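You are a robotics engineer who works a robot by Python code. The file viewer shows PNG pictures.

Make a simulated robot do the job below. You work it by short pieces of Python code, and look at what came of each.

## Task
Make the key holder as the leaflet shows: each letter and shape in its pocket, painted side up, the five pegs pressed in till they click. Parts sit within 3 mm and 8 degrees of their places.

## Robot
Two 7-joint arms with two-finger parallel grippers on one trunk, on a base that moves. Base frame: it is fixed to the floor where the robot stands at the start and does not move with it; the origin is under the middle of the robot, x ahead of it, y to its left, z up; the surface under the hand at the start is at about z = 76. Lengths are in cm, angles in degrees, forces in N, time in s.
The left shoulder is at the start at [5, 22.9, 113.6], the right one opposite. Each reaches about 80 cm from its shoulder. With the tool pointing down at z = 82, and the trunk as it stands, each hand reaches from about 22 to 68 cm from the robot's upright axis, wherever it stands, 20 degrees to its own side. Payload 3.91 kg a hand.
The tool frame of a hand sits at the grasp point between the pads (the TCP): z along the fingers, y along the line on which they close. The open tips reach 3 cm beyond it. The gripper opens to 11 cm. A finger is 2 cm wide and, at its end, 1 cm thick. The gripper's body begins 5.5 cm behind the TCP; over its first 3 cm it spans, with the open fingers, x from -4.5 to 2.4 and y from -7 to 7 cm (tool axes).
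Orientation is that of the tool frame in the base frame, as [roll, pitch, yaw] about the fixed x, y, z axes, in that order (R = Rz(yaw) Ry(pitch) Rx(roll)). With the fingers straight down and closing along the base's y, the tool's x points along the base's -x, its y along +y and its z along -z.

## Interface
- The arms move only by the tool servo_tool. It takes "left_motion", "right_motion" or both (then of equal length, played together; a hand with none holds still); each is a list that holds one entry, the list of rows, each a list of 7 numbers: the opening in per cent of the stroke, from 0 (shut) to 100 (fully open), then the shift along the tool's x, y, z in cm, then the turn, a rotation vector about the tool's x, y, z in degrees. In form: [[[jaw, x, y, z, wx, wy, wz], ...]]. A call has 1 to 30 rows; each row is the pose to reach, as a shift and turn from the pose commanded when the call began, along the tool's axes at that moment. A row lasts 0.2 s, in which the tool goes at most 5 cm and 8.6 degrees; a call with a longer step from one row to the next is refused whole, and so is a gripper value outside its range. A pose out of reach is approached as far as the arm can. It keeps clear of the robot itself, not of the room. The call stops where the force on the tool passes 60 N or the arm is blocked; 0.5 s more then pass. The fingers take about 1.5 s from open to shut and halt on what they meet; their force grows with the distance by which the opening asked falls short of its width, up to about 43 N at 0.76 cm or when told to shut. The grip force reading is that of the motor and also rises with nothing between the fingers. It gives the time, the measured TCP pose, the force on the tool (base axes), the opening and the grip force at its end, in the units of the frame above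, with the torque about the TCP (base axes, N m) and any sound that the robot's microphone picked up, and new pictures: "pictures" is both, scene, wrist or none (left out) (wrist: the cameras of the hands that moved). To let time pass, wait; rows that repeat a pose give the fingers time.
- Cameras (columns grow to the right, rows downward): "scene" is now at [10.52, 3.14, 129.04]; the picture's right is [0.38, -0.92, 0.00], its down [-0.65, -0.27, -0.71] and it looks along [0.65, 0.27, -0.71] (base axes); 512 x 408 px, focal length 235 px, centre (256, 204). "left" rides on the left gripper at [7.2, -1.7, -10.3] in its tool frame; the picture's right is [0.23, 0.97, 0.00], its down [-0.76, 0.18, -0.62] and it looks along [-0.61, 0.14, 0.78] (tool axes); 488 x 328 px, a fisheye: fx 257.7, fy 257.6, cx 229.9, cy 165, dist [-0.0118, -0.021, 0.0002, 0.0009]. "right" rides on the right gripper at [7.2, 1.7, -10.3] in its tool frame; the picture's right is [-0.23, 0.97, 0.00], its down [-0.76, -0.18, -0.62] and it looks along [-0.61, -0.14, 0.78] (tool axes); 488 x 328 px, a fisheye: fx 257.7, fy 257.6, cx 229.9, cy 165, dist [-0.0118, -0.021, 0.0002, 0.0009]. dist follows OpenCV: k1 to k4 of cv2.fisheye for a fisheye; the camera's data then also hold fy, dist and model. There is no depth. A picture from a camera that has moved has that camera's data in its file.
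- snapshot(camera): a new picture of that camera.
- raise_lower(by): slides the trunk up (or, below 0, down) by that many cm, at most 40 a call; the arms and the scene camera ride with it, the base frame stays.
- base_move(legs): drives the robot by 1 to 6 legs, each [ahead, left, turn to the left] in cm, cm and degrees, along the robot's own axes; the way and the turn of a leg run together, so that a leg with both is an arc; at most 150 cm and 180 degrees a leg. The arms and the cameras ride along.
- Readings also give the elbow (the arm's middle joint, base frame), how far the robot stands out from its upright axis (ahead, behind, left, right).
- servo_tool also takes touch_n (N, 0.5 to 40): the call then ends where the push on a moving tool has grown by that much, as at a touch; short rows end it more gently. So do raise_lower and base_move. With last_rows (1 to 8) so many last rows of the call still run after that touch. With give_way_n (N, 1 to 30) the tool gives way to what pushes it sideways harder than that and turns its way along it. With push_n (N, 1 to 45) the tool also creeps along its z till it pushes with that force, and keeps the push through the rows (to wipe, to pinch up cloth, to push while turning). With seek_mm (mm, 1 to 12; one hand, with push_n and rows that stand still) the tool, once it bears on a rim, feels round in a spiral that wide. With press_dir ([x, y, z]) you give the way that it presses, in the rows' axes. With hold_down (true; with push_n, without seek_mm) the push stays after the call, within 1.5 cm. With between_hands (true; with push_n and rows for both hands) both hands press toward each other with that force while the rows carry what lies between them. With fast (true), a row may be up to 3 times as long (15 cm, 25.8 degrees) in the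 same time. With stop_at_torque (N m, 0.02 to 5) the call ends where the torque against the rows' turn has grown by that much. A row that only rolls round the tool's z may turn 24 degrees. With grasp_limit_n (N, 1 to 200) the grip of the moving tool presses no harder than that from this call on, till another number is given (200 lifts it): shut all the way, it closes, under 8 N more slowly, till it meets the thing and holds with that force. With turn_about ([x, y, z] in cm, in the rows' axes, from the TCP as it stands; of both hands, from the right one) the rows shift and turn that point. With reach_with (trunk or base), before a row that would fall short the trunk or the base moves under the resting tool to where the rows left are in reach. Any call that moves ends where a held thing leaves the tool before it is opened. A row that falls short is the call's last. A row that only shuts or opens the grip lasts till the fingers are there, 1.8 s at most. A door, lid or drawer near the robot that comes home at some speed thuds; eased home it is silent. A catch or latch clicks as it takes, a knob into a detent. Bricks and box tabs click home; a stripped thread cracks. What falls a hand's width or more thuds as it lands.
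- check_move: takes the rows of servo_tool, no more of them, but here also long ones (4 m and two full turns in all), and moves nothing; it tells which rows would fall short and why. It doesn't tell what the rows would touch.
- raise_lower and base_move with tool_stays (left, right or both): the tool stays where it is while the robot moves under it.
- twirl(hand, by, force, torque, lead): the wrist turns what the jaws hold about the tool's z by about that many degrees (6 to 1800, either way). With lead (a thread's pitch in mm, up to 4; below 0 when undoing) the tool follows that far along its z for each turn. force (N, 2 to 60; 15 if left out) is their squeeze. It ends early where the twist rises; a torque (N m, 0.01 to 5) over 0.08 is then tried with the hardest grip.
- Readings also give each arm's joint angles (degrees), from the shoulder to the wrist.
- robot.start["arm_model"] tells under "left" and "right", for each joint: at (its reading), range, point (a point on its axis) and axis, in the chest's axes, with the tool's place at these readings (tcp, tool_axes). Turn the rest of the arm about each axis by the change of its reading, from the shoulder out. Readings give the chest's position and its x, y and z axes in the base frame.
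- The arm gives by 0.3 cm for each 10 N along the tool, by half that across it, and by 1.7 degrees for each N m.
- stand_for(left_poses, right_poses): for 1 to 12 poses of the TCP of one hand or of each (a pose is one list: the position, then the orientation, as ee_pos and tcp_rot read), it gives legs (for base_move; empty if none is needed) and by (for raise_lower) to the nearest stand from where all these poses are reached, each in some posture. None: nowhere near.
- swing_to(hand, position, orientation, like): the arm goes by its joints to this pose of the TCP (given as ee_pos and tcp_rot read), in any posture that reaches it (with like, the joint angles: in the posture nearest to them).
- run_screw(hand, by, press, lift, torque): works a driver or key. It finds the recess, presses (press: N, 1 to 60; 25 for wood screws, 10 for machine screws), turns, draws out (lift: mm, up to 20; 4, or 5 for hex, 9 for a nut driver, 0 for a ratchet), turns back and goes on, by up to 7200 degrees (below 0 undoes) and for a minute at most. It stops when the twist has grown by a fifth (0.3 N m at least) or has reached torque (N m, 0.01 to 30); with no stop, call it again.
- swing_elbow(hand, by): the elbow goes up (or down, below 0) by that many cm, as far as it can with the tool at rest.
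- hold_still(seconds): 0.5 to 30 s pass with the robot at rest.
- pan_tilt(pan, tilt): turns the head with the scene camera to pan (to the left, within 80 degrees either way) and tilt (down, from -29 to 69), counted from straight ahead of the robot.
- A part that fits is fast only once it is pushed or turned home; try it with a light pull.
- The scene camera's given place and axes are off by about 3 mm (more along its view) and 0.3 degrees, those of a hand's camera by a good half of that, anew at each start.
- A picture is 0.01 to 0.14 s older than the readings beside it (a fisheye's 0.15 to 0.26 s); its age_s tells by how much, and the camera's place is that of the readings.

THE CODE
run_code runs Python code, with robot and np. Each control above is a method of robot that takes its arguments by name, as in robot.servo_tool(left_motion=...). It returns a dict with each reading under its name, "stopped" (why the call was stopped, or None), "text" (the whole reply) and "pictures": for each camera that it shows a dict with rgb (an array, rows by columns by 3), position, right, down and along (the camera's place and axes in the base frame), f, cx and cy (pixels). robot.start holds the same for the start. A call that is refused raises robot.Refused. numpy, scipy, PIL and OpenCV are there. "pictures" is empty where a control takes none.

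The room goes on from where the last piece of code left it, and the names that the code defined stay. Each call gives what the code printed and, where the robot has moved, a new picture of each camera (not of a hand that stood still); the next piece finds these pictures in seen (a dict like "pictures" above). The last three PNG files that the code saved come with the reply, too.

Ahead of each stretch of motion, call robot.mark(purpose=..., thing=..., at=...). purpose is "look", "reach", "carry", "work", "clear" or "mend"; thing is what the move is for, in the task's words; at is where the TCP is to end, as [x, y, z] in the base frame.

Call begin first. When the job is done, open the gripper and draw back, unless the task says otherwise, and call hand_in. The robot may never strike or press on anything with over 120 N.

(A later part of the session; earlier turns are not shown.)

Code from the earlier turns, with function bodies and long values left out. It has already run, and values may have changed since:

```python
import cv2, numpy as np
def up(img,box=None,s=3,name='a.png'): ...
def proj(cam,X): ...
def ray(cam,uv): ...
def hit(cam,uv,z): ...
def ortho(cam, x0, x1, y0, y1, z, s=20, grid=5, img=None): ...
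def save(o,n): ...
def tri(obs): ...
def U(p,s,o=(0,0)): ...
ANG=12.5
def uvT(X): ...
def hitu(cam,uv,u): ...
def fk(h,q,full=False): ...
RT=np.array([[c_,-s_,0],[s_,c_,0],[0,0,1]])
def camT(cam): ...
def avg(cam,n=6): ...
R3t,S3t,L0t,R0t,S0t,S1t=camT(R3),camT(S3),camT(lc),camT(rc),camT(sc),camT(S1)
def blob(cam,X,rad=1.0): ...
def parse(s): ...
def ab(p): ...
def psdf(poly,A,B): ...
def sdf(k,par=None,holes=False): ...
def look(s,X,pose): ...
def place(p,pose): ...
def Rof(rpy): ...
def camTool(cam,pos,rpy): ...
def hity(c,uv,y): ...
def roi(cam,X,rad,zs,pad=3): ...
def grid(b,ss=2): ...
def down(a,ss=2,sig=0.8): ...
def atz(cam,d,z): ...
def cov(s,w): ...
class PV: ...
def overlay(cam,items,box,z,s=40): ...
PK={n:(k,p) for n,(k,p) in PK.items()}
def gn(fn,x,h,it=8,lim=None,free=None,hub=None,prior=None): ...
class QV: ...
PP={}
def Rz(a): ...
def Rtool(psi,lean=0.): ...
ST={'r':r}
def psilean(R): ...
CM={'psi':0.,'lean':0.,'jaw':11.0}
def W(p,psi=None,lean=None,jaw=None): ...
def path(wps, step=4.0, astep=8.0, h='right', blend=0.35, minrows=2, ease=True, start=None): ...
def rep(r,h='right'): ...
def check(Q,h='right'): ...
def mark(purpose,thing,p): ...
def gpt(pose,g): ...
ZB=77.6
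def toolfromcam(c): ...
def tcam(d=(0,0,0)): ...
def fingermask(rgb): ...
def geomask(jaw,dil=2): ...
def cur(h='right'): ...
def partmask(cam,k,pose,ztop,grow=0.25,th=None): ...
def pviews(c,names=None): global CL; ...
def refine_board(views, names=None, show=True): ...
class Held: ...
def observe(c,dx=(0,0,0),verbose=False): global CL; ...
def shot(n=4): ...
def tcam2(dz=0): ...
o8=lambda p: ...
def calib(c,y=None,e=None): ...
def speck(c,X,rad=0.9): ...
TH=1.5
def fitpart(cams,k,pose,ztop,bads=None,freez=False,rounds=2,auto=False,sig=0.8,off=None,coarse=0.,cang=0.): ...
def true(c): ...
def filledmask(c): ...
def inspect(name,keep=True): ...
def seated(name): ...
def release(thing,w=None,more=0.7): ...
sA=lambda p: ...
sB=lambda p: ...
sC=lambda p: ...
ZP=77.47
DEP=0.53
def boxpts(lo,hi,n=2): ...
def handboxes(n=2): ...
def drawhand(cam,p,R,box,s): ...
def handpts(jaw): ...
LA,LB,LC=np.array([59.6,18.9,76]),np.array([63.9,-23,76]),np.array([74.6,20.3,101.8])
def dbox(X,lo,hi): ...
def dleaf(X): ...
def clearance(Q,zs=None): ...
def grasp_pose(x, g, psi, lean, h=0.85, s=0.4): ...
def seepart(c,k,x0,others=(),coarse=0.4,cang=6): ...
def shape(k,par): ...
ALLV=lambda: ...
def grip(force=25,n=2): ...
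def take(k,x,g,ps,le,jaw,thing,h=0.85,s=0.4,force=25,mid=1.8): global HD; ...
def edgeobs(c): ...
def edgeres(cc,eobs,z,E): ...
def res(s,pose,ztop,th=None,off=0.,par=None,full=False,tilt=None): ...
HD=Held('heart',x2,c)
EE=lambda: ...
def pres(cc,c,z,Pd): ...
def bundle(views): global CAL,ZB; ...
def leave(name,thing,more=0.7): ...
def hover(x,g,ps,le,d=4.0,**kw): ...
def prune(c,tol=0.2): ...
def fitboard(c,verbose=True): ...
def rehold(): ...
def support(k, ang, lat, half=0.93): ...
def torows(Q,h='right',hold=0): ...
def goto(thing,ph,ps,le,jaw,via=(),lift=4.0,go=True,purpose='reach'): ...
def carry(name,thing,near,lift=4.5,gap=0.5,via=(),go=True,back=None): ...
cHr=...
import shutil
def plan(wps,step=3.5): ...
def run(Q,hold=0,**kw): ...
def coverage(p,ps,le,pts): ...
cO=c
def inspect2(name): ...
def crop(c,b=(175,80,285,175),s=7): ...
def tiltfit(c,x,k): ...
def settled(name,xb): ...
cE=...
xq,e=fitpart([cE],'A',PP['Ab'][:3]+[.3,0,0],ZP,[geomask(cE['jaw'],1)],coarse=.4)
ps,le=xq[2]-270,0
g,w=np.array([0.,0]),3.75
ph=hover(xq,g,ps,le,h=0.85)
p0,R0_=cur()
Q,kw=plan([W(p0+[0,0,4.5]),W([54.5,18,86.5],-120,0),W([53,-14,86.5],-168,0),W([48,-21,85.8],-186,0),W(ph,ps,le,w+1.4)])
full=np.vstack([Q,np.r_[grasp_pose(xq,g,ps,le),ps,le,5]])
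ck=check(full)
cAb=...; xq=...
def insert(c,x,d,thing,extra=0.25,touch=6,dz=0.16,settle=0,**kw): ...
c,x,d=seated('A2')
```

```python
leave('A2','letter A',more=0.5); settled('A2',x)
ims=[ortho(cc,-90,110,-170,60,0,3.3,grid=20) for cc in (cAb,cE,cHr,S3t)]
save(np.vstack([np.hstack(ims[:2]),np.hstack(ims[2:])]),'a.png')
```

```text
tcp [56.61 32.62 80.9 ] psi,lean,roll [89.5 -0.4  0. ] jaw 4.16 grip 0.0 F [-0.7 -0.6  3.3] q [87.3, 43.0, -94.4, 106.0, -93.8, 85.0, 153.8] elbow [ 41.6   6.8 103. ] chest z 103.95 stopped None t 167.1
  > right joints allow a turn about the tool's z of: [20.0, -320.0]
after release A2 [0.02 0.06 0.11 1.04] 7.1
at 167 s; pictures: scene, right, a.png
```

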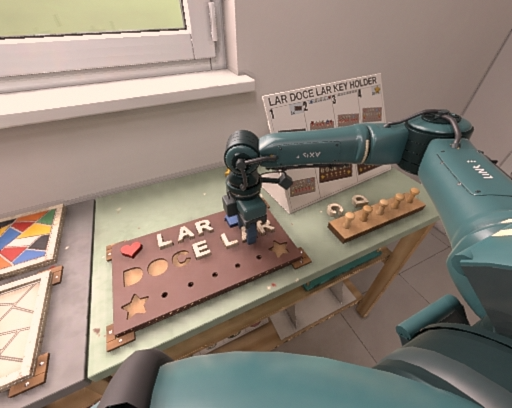

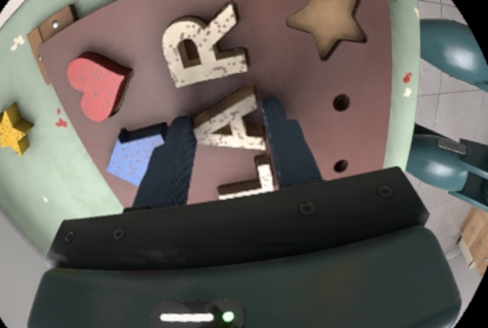

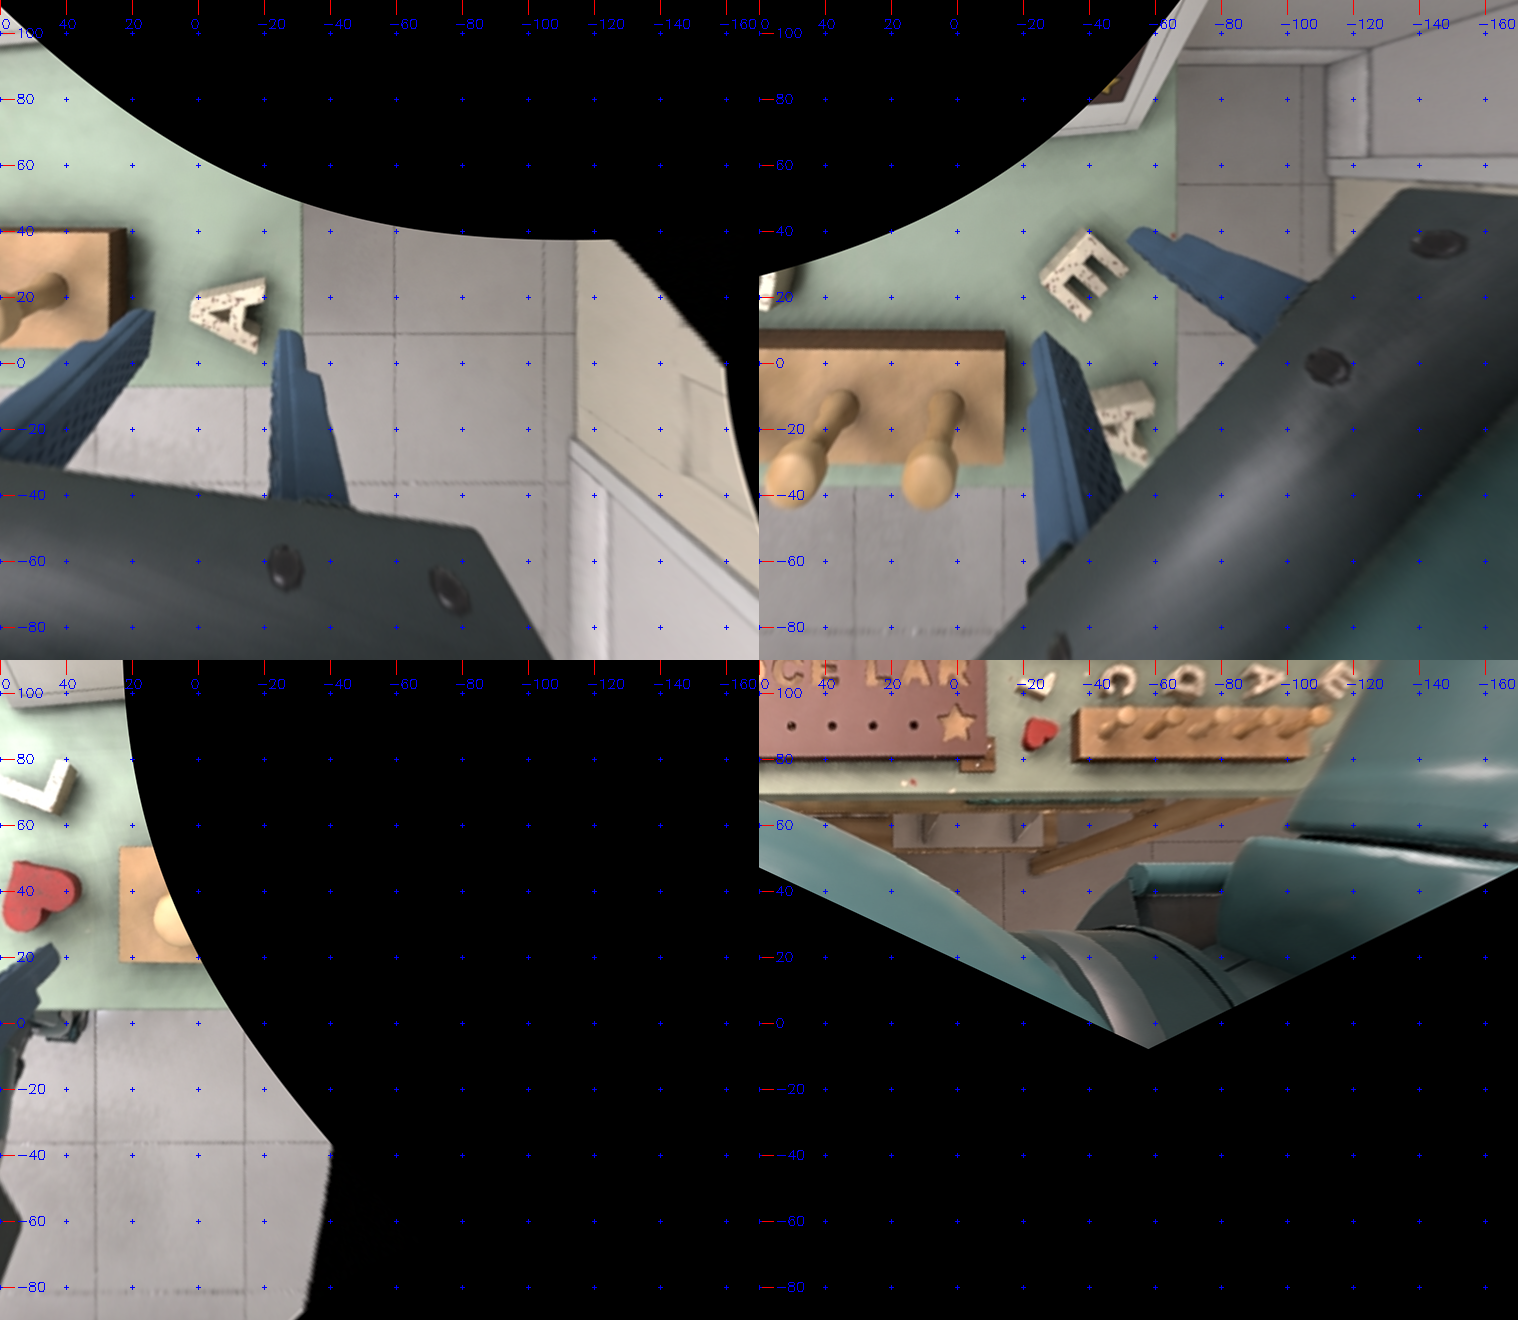

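```python
def orthoV(cam,v,u0,u1,z0,z1,s=8):
    us=u0+(np.arange(int((u1-u0)*s))+.5)/s; zs=z1-(np.arange(int((z1-z0)*s))+.5)/s; Z,Uu=np.meshgrid(zs,us,indexing='ij')
    uv=proj(cam,np.stack([Uu,np.full_like(Uu,v),Z],-1)).astype(np.float32); o=cv2.remap(cam['rgb'],uv[...,0],uv[...,1],cv2.INTER_CUBIC).copy()
    for u in range(int(u0),int(u1),10):
        cv2.putText(o,str(u),(int((u-u0)*s),12),0,.45,(255,0,0),1)
        for z in range(int(z0),int(z1),10): cv2.drawMarker(o,(int((u-u0)*s),int((z1-z)*s)),(255,0,0),cv2.MARKER_CROSS,5,1)
    for z in range(int(z0),int(z1),10): cv2.putText(o,str(z),(0,int((z1-z)*s)),0,.45,(255,0,0),1)
    return o
cn=shot()
save(np.hstack([orthoV(cc,44,-20,50,0,100,7) for cc in (cAb,cHr,cn)]),'a.png')
```

```text
at 167 s; pictures: a.png
```

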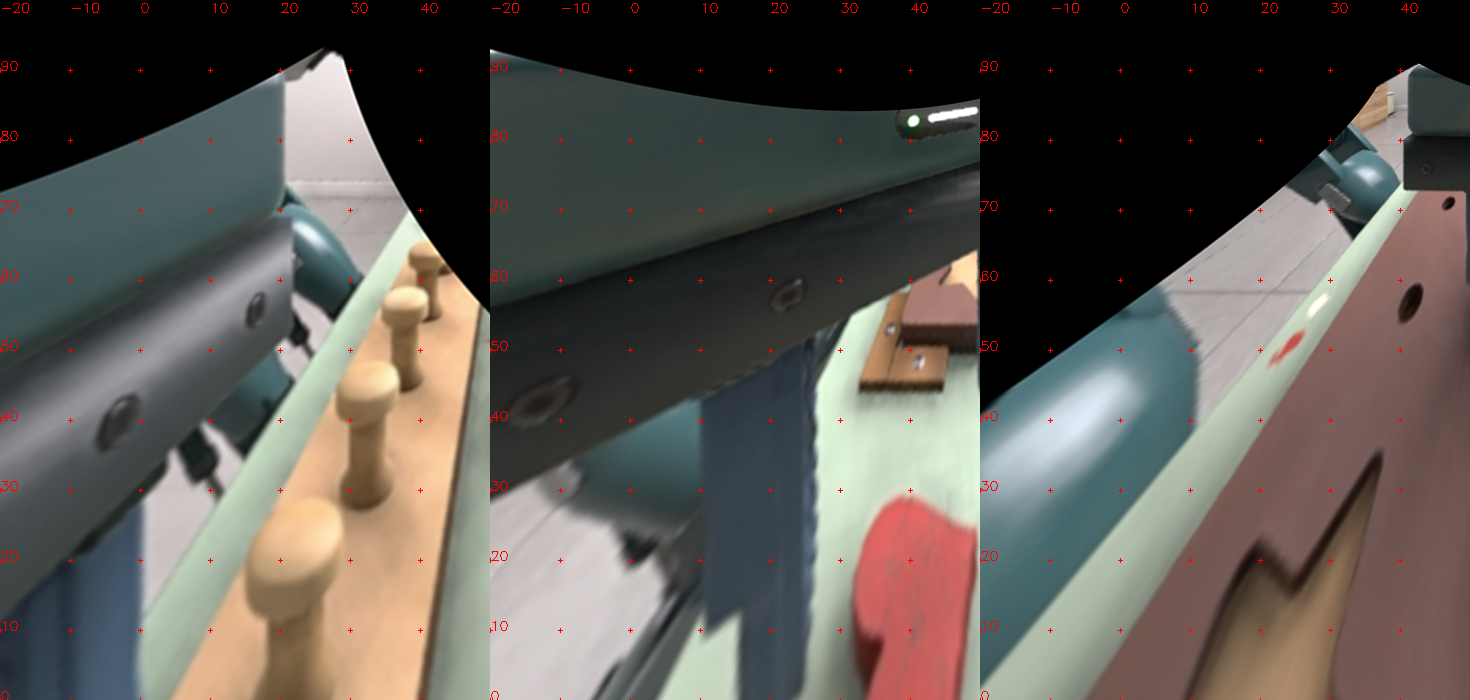

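```python
goto('letter A',np.array([52.5,29,89.]),-170,-10,5.2,lift=4.5,purpose='clear')
cT=shot(); cT['bad']|=filledmask(cT); fitboard(cT)
mark('reach','letter O',[59.9,-39.8,89])
r=robot.base_move(legs=[[-4.5,-69.5,0],[1.1,-23.3,30]]); ST['r']=r; CM['psi']+=30; rep(r)
x_,y_,hd=r['robot x, y, heading']; print('stand',(RT.T@[x_,y_,0]).round(1),hd-ANG,r['stands out'])
S5=camT(avg('scene',4)); up(S5['rgb'],None,3,'a.png')
```

```text
least room: wall,sill,leaflet(hand),leaflet(arm),pegs,reach [27.7 23.8 11.  15.7 14.6 21.3]
check: every row is in reach
15 {}
tcp [52.45 29.01 88.78] psi,lean,roll [-169.9   -9.7   -0.1] jaw 5.15 grip 0.2 F [0.7 0.5 0.4] q [95.8, 57.3, -89.6, 124.2, -92.7, 87.4, 56.9] elbow [ 35.4   1.6 106.1] chest z 104.03 stopped None t 170.8
  > right joints allow a turn about the tool's z of: [110.0, -230.0]
board ['S2', 'P3', 'P4', 'P5'] {'front': 6, 'right': 7} [-0.05  0.05 -0.11  0.01  0.06  0.07] rms 0.86
tcp [ 60.09 -39.91  88.78] psi,lean,roll [-139.8   -9.7   -0.2] jaw 5.15 grip 0.1 F [-0.5  0.6  0.6] q [95.8, 57.2, -89.6, 124.2, -92.7, 87.4, 57.1] elbow [ 59.2 -72.1 106.1] chest z 104.19 stopped None t 179.8
stand [ 14.9 -42.9   0. ] 30.1 [48.1, 29.5, 60.1, 53.7]
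at 180 s; pictures: scene, right, left, a.png
```

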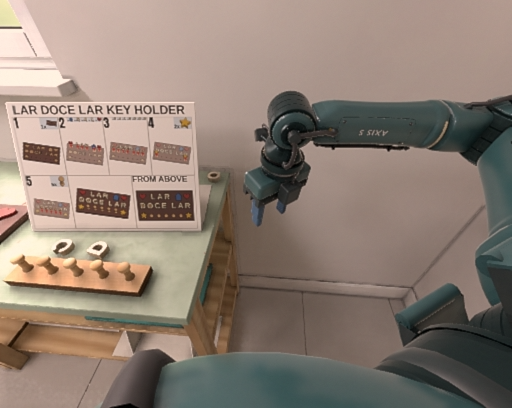

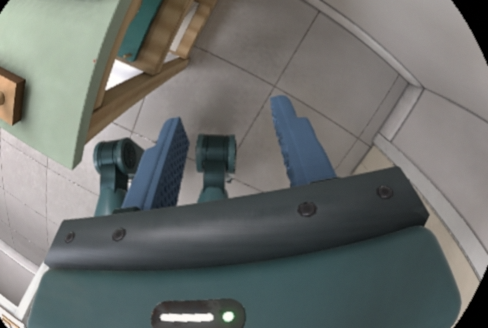

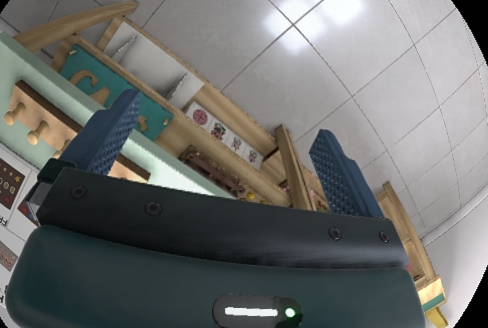

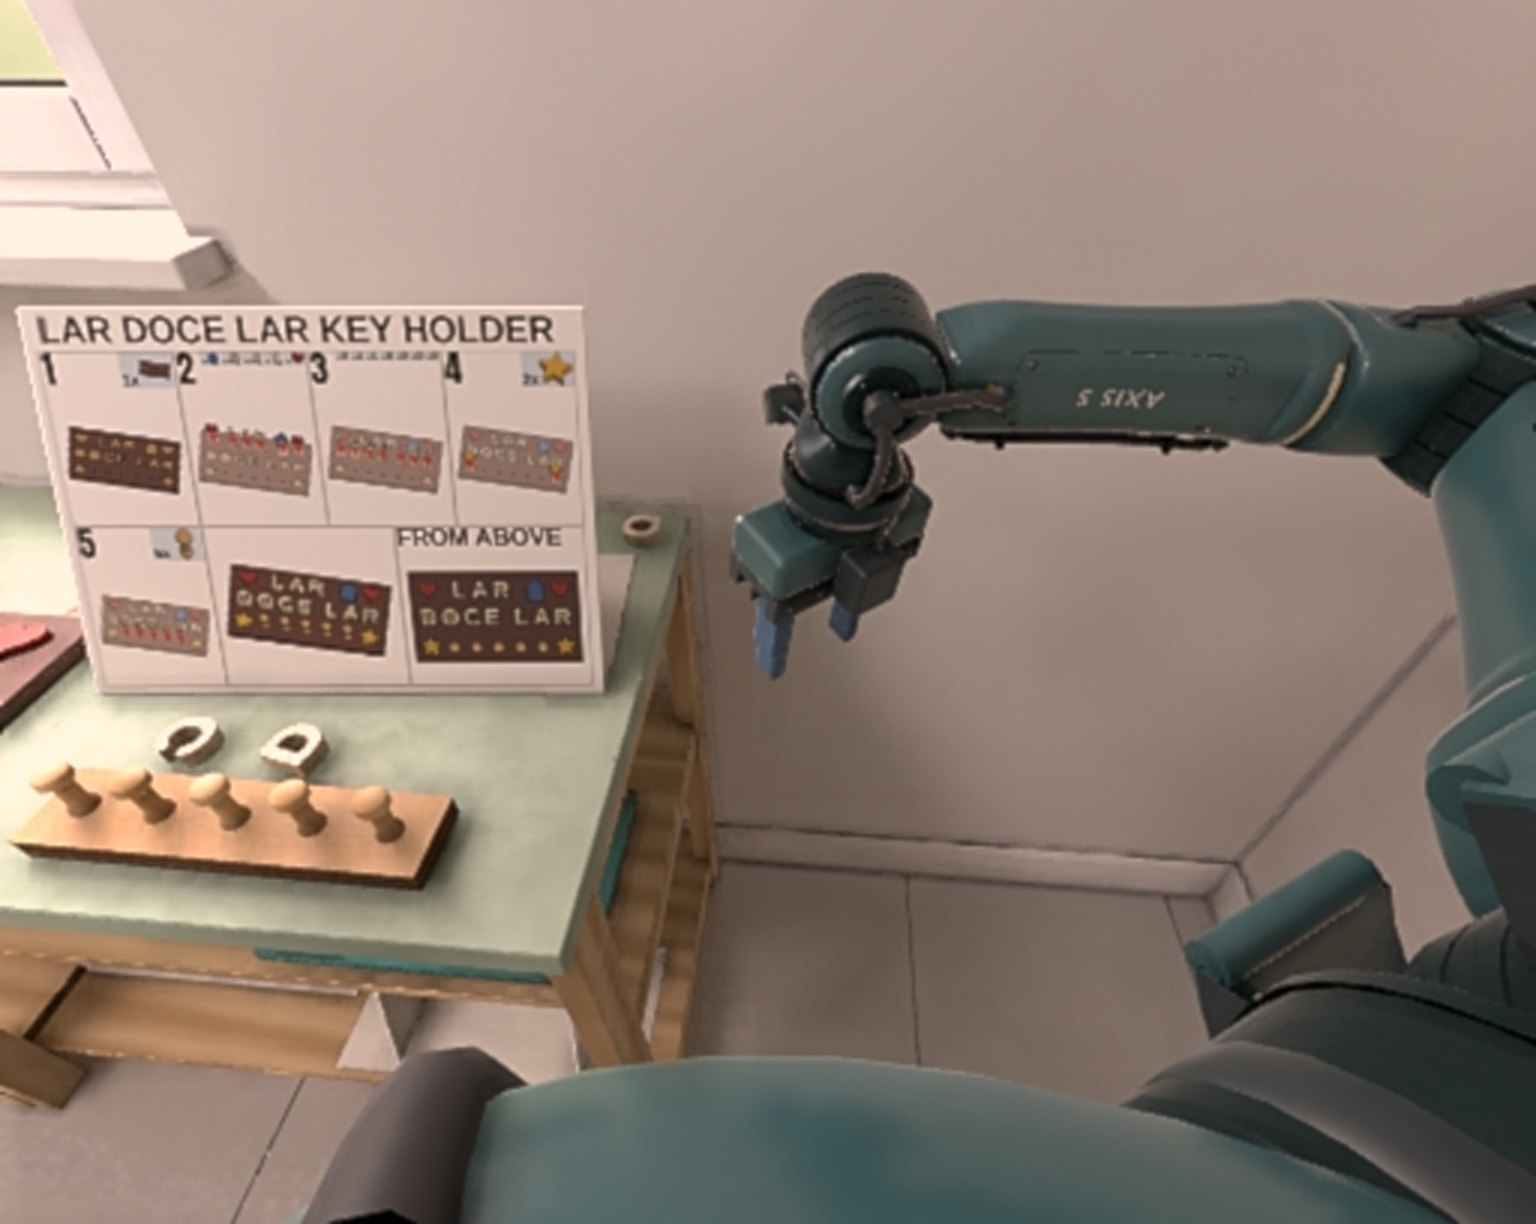

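```python
print('leaflet foot R',hit(S5,U((604,693),3),76).round(1),'foot L',hit(S5,U((103,693),3),76).round(1),'plate back R',hit(S5,U((637,554),3),76.1).round(1))
X,e=tri([(S5,U((583,306),3)),(S0t,U((1265,155),7,(200,90)))]); print('top R',X.round(1),e)
X2,e=tri([(S5,U((18,306),3)),(S3t,sC((130,235)))]); print('top L',X2.round(1),e)
cn=shot(); print('wall foot',hit(S5,U((1000,882),3),0).round(1))
print('knees',[ [hit(cn,np.array(p,float),z).round(0)[:2].tolist() for z in (40,50,60)] for p in((216,137),(118,142))])
res_=[fitpart([S5,cO],'O',[85.7,-21.5,a],ZP,coarse=.4) for a in (0,45,90,135)]; print([(x.round(1).tolist(),round(e,2)) for x,e in res_])
xq=min(res_,key=lambda t:t[1])[0]
save(np.hstack([overlay(S5,[('O',xq[:3],ZP,.075,(0,255,0))],(80,92,-28,-16),ZP,60),overlay(S5,[],(80,92,-28,-16),ZP,60)]),'a.png')
for ps in(-120,-130,-140,-150):
  for le in(-25,-32):
    pg=grasp_pose(xq,(0,0),ps,le); ph=pg-4*Rtool(ps,le)[:,2]; print(ps,le,end=' '); clearance(np.array([np.r_[pg,ps,le,5.2],np.r_[ph,ps,le,5.2]]))
```

```text
leaflet foot R [ 63.3 -23.2  76. ] foot L [59.6 18.1 76. ] plate back R [ 82.  -21.6  76.1]
top R [ 78.8 -21.5 101.7] [array([-0., -0.]), array([0., 0.])]
top L [ 74.9  20.2 101.8] [array([-0. , -0.1]), array([0. , 0.1])]
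wall foot [ 90.6 -75.8   0. ]
knees [[[40.0, -45.0], [44.0, -44.0], [49.0, -42.0]], [[27.0, -21.0], [33.0, -24.0], [39.0, -27.0]]]
[([85.3, -21.4, -19.4, 77.5], np.float64(3.43)), ([85.3, -21.4, 92.3, 77.5], np.float64(2.95)), ([85.3, -21.4, 90.0, 77.5], np.float64(2.96)), ([85.3, -21.4, 94.6, 77.5], np.float64(2.96))]
-120 -25 least room: wall,sill,leaflet(hand),leaflet(arm),pegs,reach [ 0.3 35.8  2.8  4.2 28.4  1.4]
-120 -32 least room: wall,sill,leaflet(hand),leaflet(arm),pegs,reach [ 0.9 37.7  3.2  5.9 28.3  3.4]
-130 -25 least room: wall,sill,leaflet(hand),leaflet(arm),pegs,reach [ 0.4 36.3  2.2  2.9 27.2  2. ]
-130 -32 least room: wall,sill,leaflet(hand),leaflet(arm),pegs,reach [ 1.4 37.9  2.   4.4 26.7  4.1]
-140 -25 least room: wall,sill,leaflet(hand),leaflet(arm),pegs,reach [ 0.5 36.9  1.2  1.5 26.2  2.3]
-140 -32 least room: wall,sill,leaflet(hand),leaflet(arm),pegs,reach [ 1.7 37.9  1.3  2.7 25.2  4.5]
-150 -25 least room: wall,sill,leaflet(hand),leaflet(arm),pegs,reach [ 0.7 36.1  0.   0.1 25.4  2.3]
-150 -32 least room: wall,sill,leaflet(hand),leaflet(arm),pegs,reach [ 2.2 37.   0.   1.  24.   4.5]
at 180 s; pictures: a.png
```

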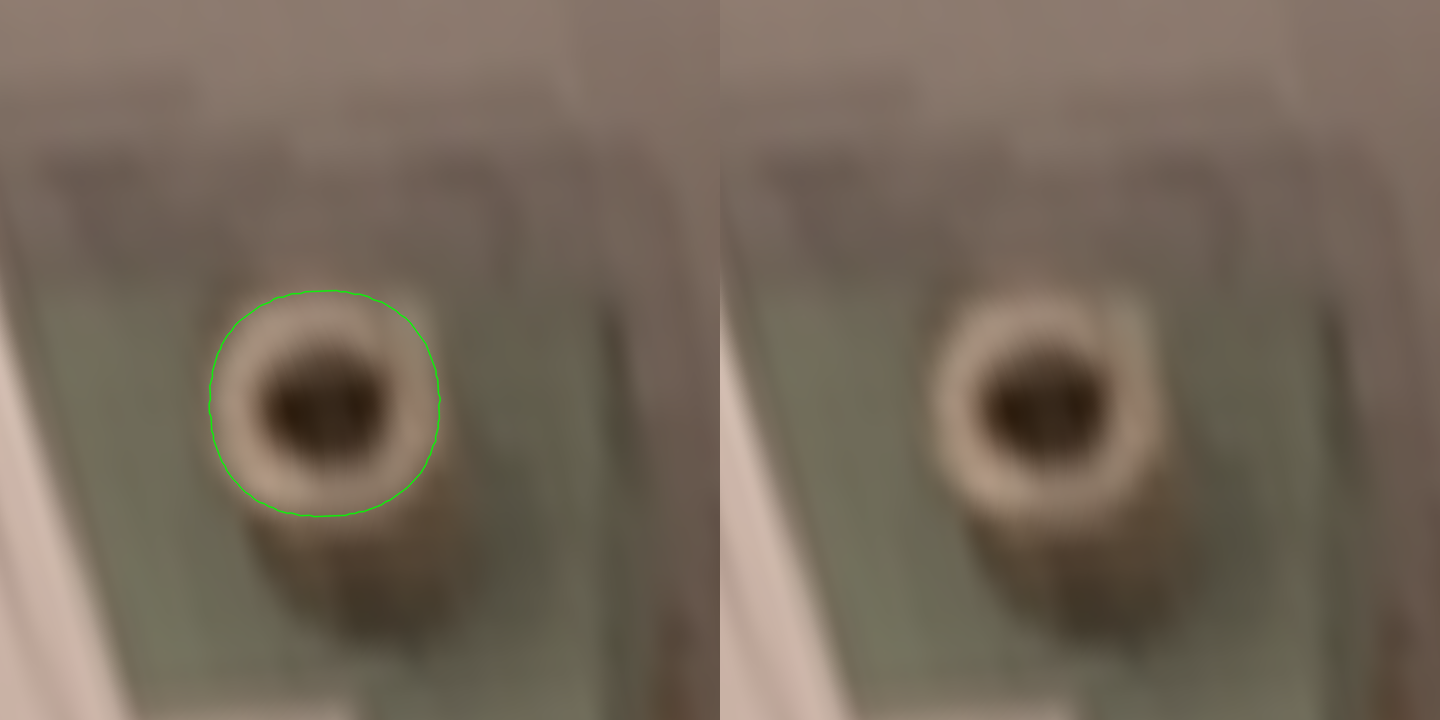

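```python
LB=np.array([63.4,-23.2,76]); Le1=(LB-LA)/np.linalg.norm(LB-LA); Le2=LC-LA; Le2-=Le1*(Le2@Le1); Lh=np.linalg.norm(Le2); Le2/=Lh; Lw=np.linalg.norm(LB-LA); Ln=np.cross(Le1,Le2)
xq[:2]=(85.5,-21.45); ps,le=-129,-34
pg=grasp_pose(xq,(0,0),ps,le,h=0.85); ph=pg-4*Rtool(ps,le)[:,2]
Q,kw=plan([W([76,-33,85.5],-130,-32),W(ph,ps,le,5.2)]); full=np.vstack([Q,np.r_[pg,ps,le,5.2]]); clearance(full); ck=check(full)
if 'every row' in ck['text']:
    mark('reach','letter O',ph); run(Q,hold=2,touch_n=8,**kw) if False else run(Q,hold=2,**kw)
    c=shot(); cOh=c
    res_=[fitpart([c],'O',[xq[0],xq[1],a],ZP,[geomask(c['jaw'],1)],coarse=.6) for a in (0,45,90,135)]; print([(x.round(2).tolist(),round(e,2)) for x,e in res_])
    xq=seepart(c,'O',min(res_,key=lambda t:t[1])[0],coarse=0)
```

```text
least room: wall,sill,leaflet(hand),leaflet(arm),pegs,reach [ 1.2 38.4  2.5  4.8 23.7  4.5]
check: every row is in reach
tcp [ 83.15 -24.31  82.77] psi,lean,roll [-128.9  -33.9    0.1] jaw 5.15 grip 0.1 F [ 0.6 -0.1  0.4] q [82.5, 32.1, -87.4, 66.1, -104.4, 53.1, 16.6] elbow [ 61.6 -58.9 100.7] chest z 104.39 stopped None t 182.4
  > right joints allow a turn about the tool's z of: [160.0, -190.0]
[([85.72, -21.12, -19.73, 77.47], np.float64(7.19)), ([85.71, -21.2, 88.1, 77.47], np.float64(4.39)), ([85.71, -21.2, 88.19, 77.47], np.float64(4.39)), ([85.71, -21.2, 88.26, 77.47], np.float64(4.39))]
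part [ 85.71 -21.2   88.11  77.47] 4.4
at 182 s; pictures: scene, right, a.png
```

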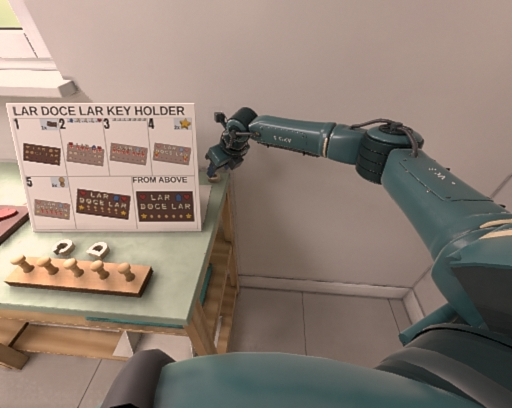

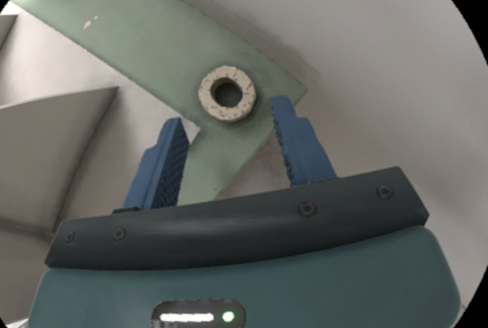

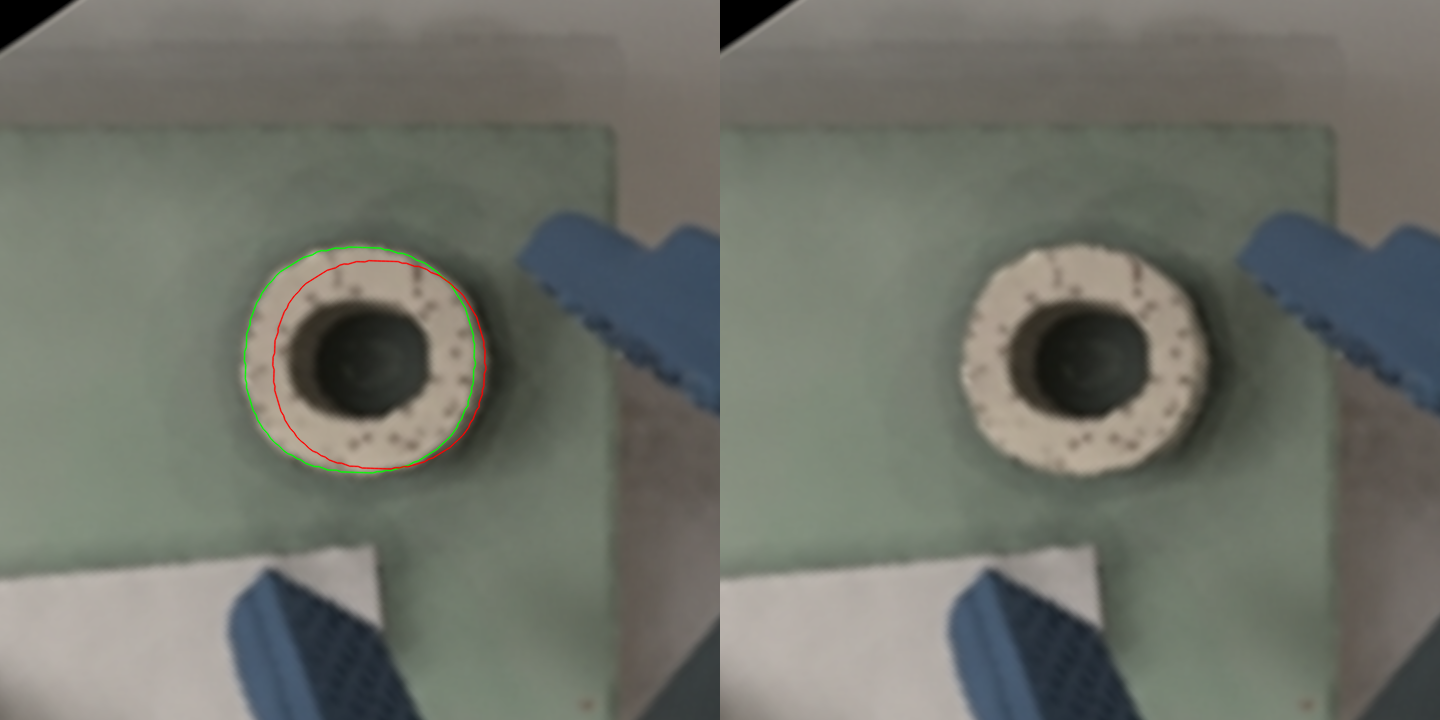

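```python
c=take('O',xq,(0,0),ps,le,4.8,'letter O',h=0.88,s=0.35,force=24)
```

```text
least room: wall,sill,leaflet(hand),leaflet(arm),pegs,reach [ 1.1 38.1  3.   4.6 27.   4.1]
tcp [ 84.83 -21.99  79.88] psi,lean,roll [-128.9  -34.     0.1] jaw 4.78 grip 0.1 F [-0.6 -0.2  0. ] q [79.7, 24.6, -86.8, 53.1, -102.5, 49.8, 10.2] elbow [ 61.  -54.8  99. ] chest z 104.39 stopped None t 184.5
  > right joints allow a turn about the tool's z of: [160.0, -180.0]
tcp [ 85.01 -22.04  79.8 ] psi,lean,roll [-128.9  -34.1    0.1] jaw 3.88 grip 20.2 F [-1.3  0.7  0. ] q [79.6, 24.6, -86.8, 53.0, -102.4, 49.8, 10.0] elbow [ 61.1 -54.7  99.1] chest z 104.39 stopped None t 185.7
  > right joints allow a turn about the tool's z of: [160.0, -180.0]
part [ 85.81 -21.16  87.1   77.47] 4.4
moved [ 0.1   0.03 -1.01  0.  ] in hand [-0.33  0.08  2.59]
at 186 s; pictures: scene, right, a.png
```

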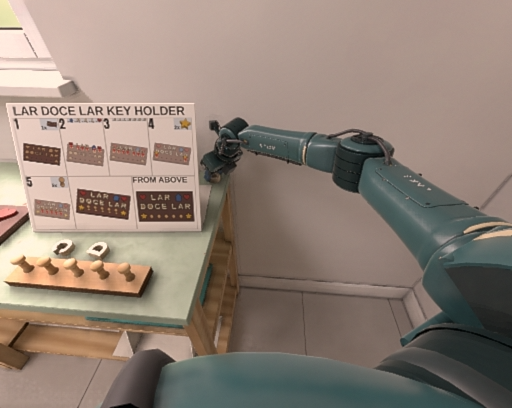

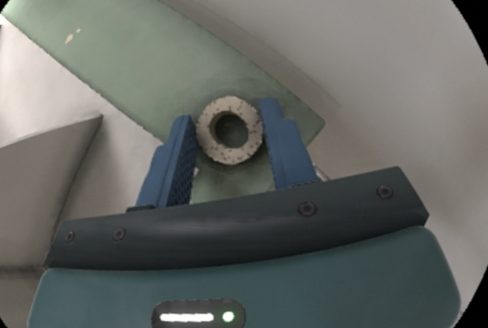

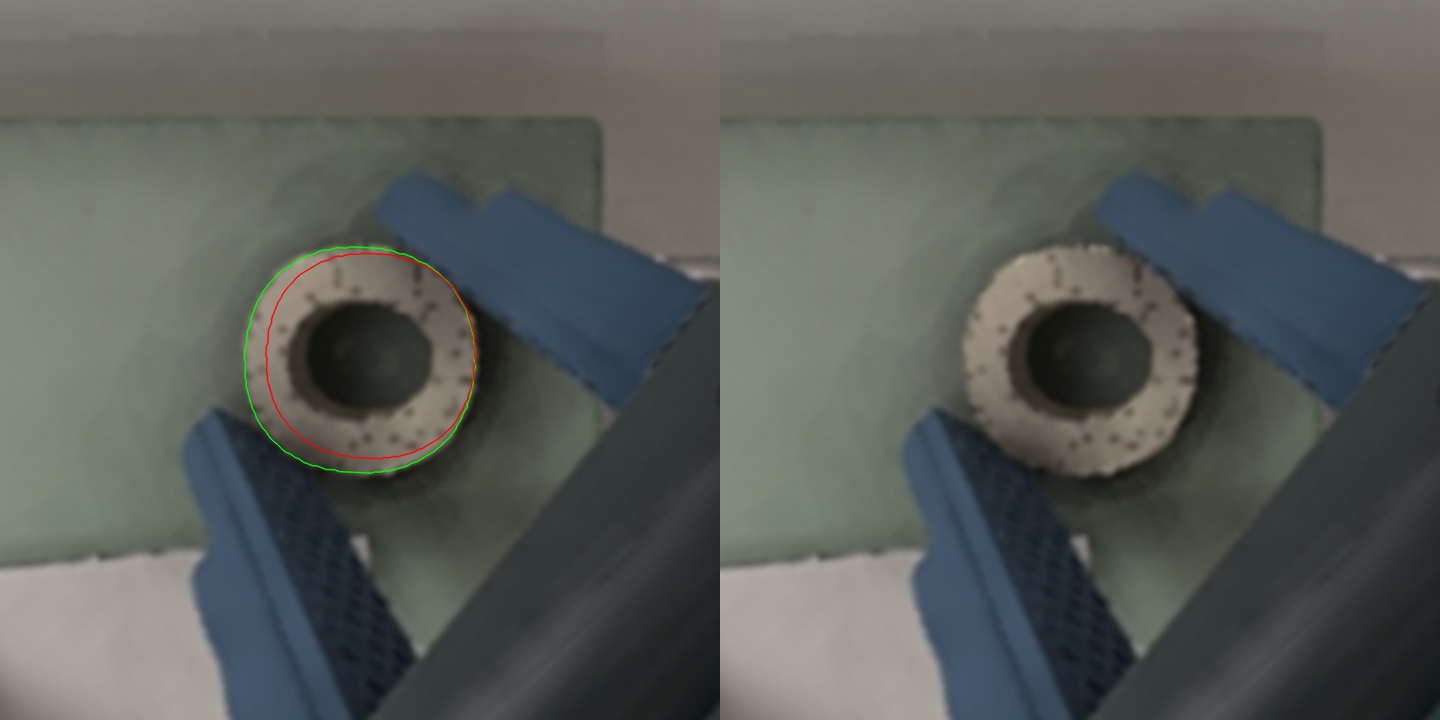

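```python
p0,R0_=cur(); print(p0.round(2),np.round(psilean(R0_),1),ST['r']['right_grip_width'])
pt=np.array([58.8,-35.,90.])
Q,kw=plan([W(p0-5*R0_[:,2]),W([75,-34,87],-135,None),W(pt,-186,None)]); clearance(Q); ck=check(Q)
if 'every row' in ck['text']:
    mark('carry','letter O',pt); r=run(Q,**kw)
    if not r['stopped'] and r['right_grip_width']>3.5:
        mark('carry','letter O',[54.3,35,90])
        r=robot.base_move(legs=[[-1.1,23.3,-30.1],[4.3,70.5,0]]); ST['r']=r; CM['psi']-=30; rep(r)
        x_,y_,hd=r['robot x, y, heading']; print('stand',(RT.T@[x_,y_,0]).round(1),hd-ANG,r['stands out'])
        c=shot(); x0=HD.pose(c['tcp'],c['R']); print(x0.round(2),tiltfit(c,x0,'O'))
        save(np.hstack([crop(HD.ref),crop(c)]),'a.png')
```

```text
[ 85.01 -22.04  79.8 ] [-128.9  -34.1    0.1] 3.88
least room: wall,sill,leaflet(hand),leaflet(arm),pegs,reach [ 1.9 38.6  2.3  5.  17.3  5.1]
check: every row is in reach
tcp [ 58.81 -34.94  89.89] psi,lean,roll [173.9 -34.4   0. ] jaw 3.88 grip 20.6 F [0.  0.1 1. ] q [96.4, 35.6, -93.5, 126.7, -113.8, 107.4, 123.6] elbow [ 61.7 -60.7 106.9] chest z 104.17 stopped None t 188.7
  > right joints allow a turn about the tool's z of: [50.0, -300.0]
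tcp [54.   33.32 89.97] psi,lean,roll [143.2 -34.2   0.1] jaw 3.88 grip 20.6 F [-0.3 -0.4 -0.8] q [96.3, 35.6, -93.5, 126.7, -113.9, 107.4, 123.6] elbow [ 43.3   9.6 107. ] chest z 104.11 stopped None t 197.5
stand [12.8 49.4  0. ] -0.1999999999999993 [45.1, 29.5, 60.1, 45.2]
[54.9  32.55 -0.82 87.65] (array([54.9 , 32.59, -1.16, 87.75, -7.92,  1.79]), np.float64(15.95))
at 198 s; pictures: scene, right, left, a.png
```

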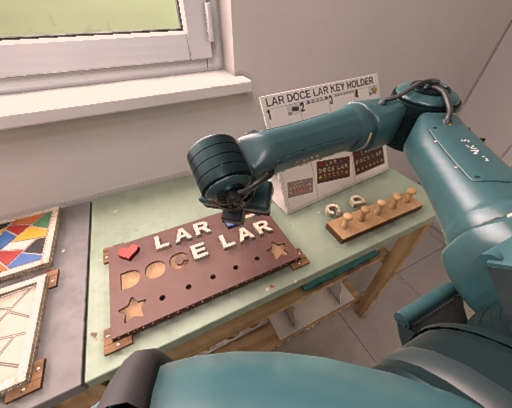

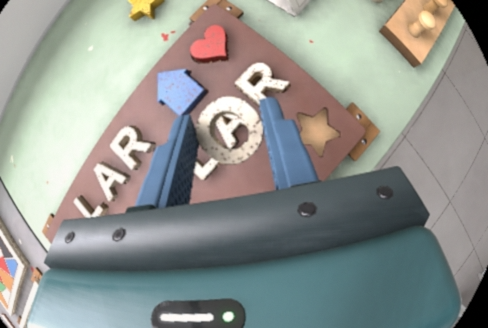

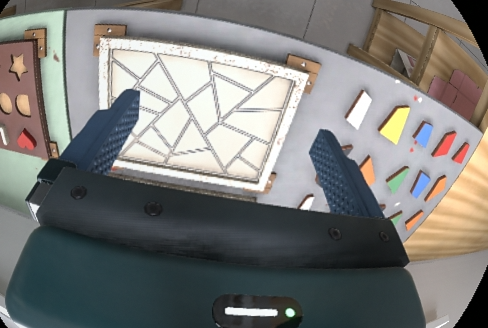

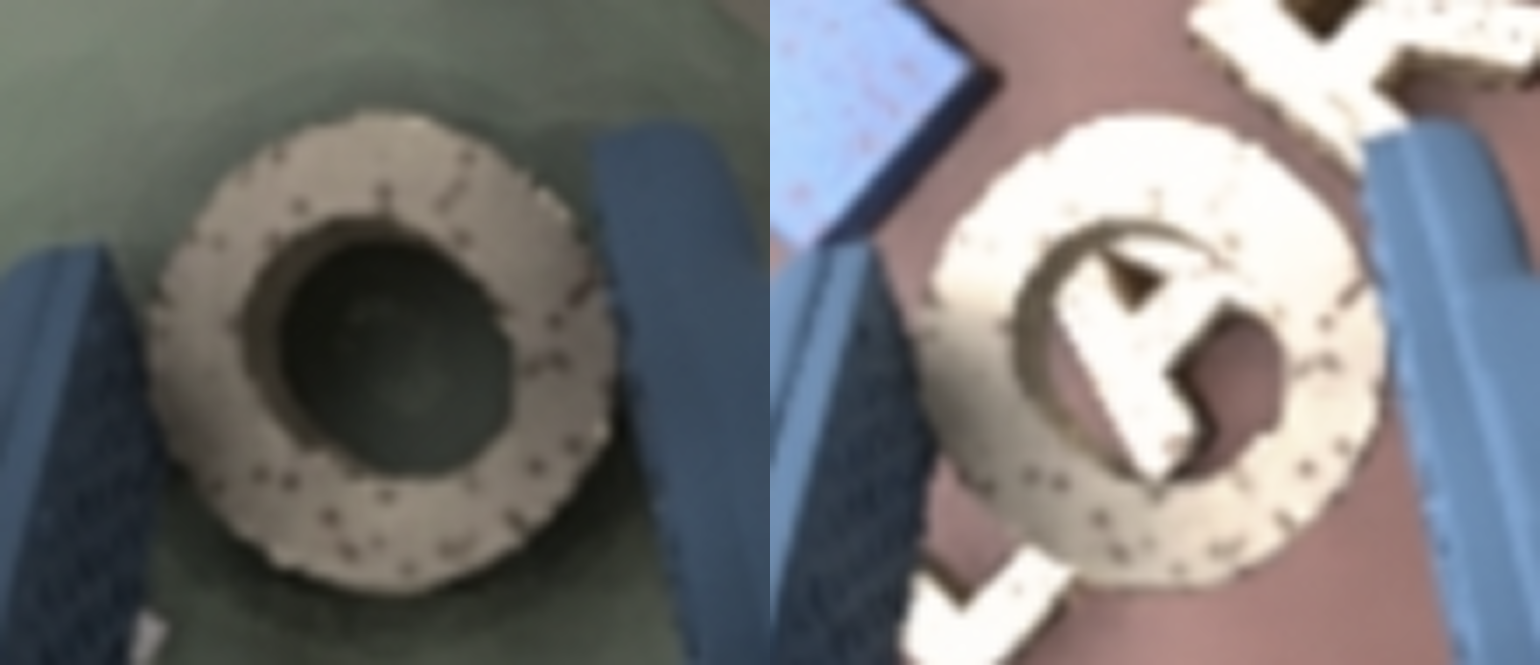

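```python
p,ps,le=HD.tool(np.r_[PK['O'][1],ZB+0.6+TH],-216); print(p,ps,le)
Q,kw=plan([W(p+[0,0,2.8],ps,le),W(p)]); clearance(Q); ck=check(Q)
if 'every row' in ck['text']:
    mark('carry','letter O',p); run(Q,hold=2,**kw)
    c,x,d=inspect2('O'); print(tiltfit(c,x,'O'))
    save(np.hstack([crop(HD.ref),crop(c)]),'b.png')
```

```text
[55.66852305 53.91017006 81.96523964] -216.00789977816098 -34.14810297292673
least room: wall,sill,leaflet(hand),leaflet(arm),pegs,reach [30.8 29.1 15.6 30.1 20.8 15.8]
check: every row is in reach
tcp [55.69 54.06 81.82] psi,lean,roll [143.8 -34.5   0.1] jaw 3.88 grip 20.8 F [ 0.2 -0.8  0.2] q [93.8, -6.3, -105.7, 91.4, -111.5, 97.8, 134.3] elbow [ 47.8  31.4 105.9] chest z 104.29 stopped None t 199.8
  > right joints allow a turn about the tool's z of: [50.0, -310.0]
board ['D', 'C', 'P2', 'P3', 'P4'] {'back': 8, 'front': 11, 'left': 3} [-0.06  0.2  -0.07 -0.   -0.01 -0.03] rms 0.33
expected [56.56 53.5  -0.21 79.44] seen [56.57 53.51 -0.19 79.44] 7.2 pocket [56.58 53.15  0.  ] to go [ 0.01 -0.35  0.19] gap 0.4
free z [56.56 53.51  0.15 79.51]
(array([56.56, 53.51,  0.33, 79.51,  0.04,  0.79]), np.float64(7.19))
at 200 s; pictures: scene, right, a.png, b.png
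```

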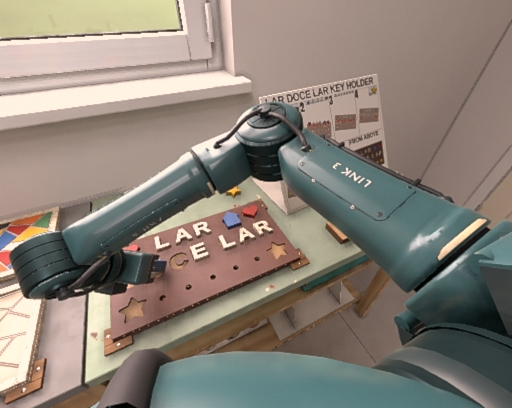

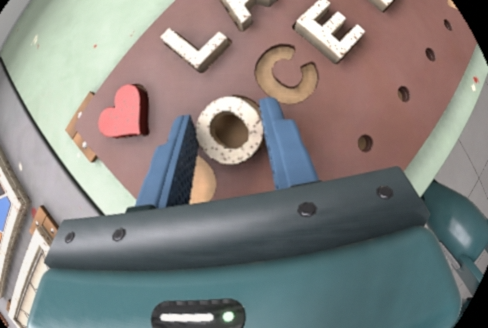

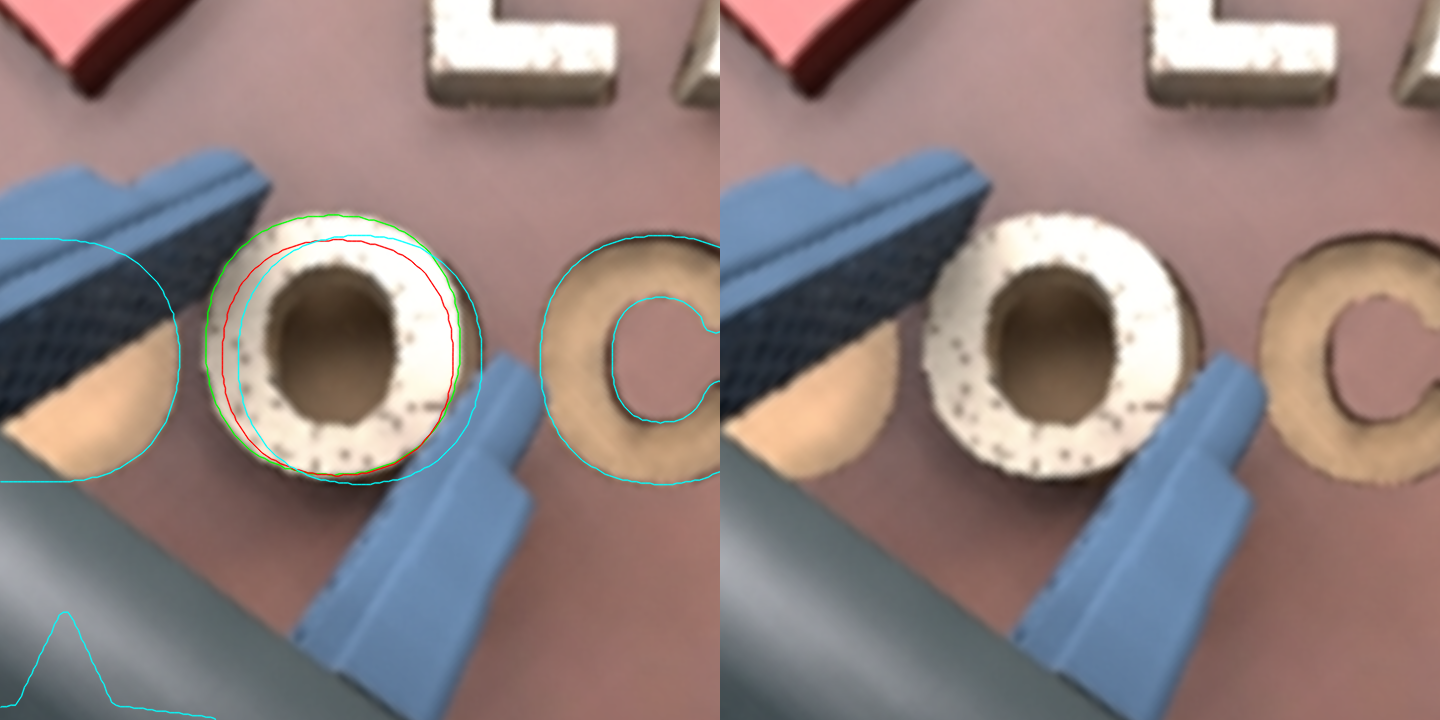

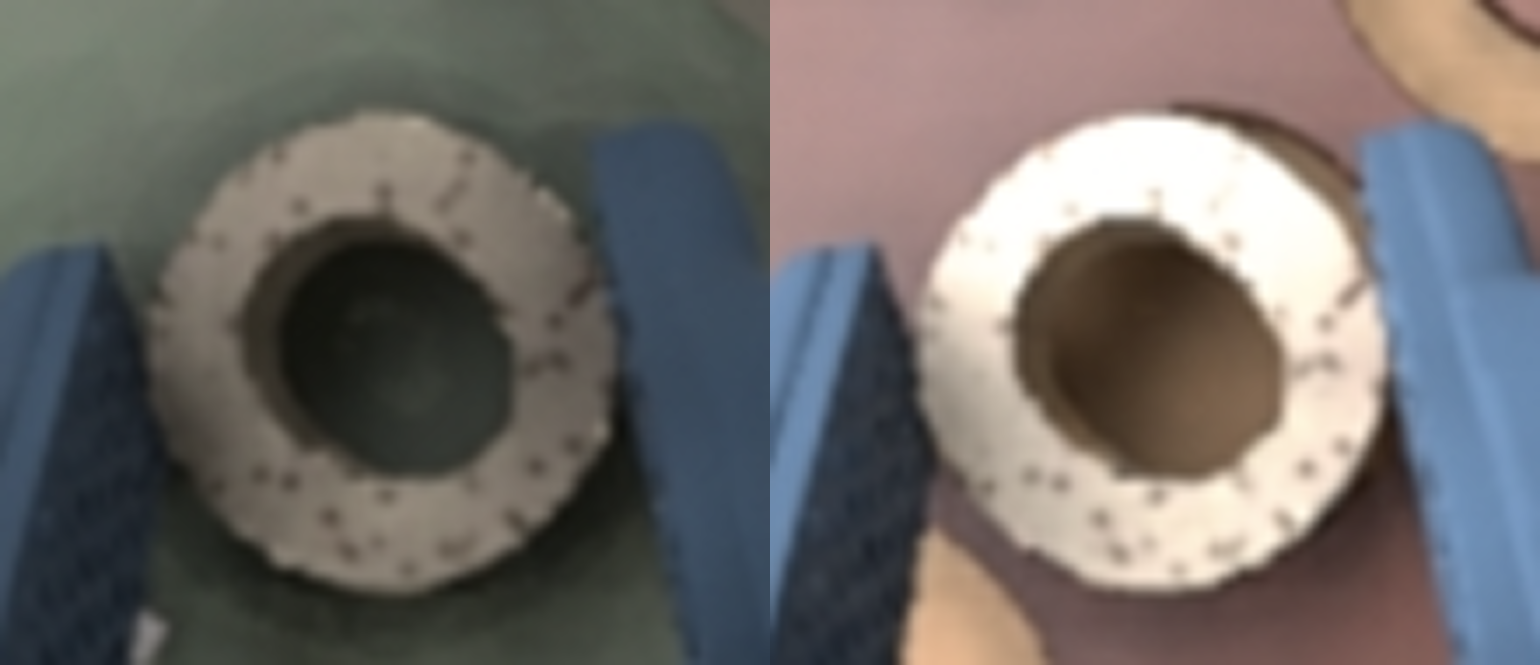

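```python
d=np.array([0.01,-0.3,0.])
insert(c,x,d,'letter O')
c,x,d=seated('O')
```

```text
tcp [55.69 53.72 81.  ] psi,lean,roll [143.9 -34.4   0. ] jaw 3.88 grip 20.6 F [0.2 0.7 0.1] q [93.1, -5.8, -106.5, 92.0, -112.3, 97.2, 134.8] elbow [ 48.1  31.5 105.2] chest z 104.28 stopped stopped in row 10 (right hand): the force on the tool changed by as much as was asked; the commanded pose now lies on the row's line, as far along as the tool got t 202.3
  > right joints allow a turn about the tool's z of: [50.0, -310.0]
  > stopped in row 10 (right hand): the force on the tool changed by as much as was asked; the commanded pose now lies on the row's line, as far along as the tool got
mean F None torque [0.0, -0.02, 0.0]
board ['D', 'C', 'P2', 'P3', 'P4'] {'back': 7, 'front': 11, 'left': 3} [-0.1   0.13 -0.05  0.02 -0.07 -0.11] rms 0.4
expected [56.51 53.08 -0.24 78.63] seen [56.54 53.09  0.72 78.63] 7.0 pocket [56.58 53.15  0.  ] to go [ 0.04  0.06 -0.72] gap -0.41
sunk 0.41
at 202 s; pictures: scene, right, a.png
```

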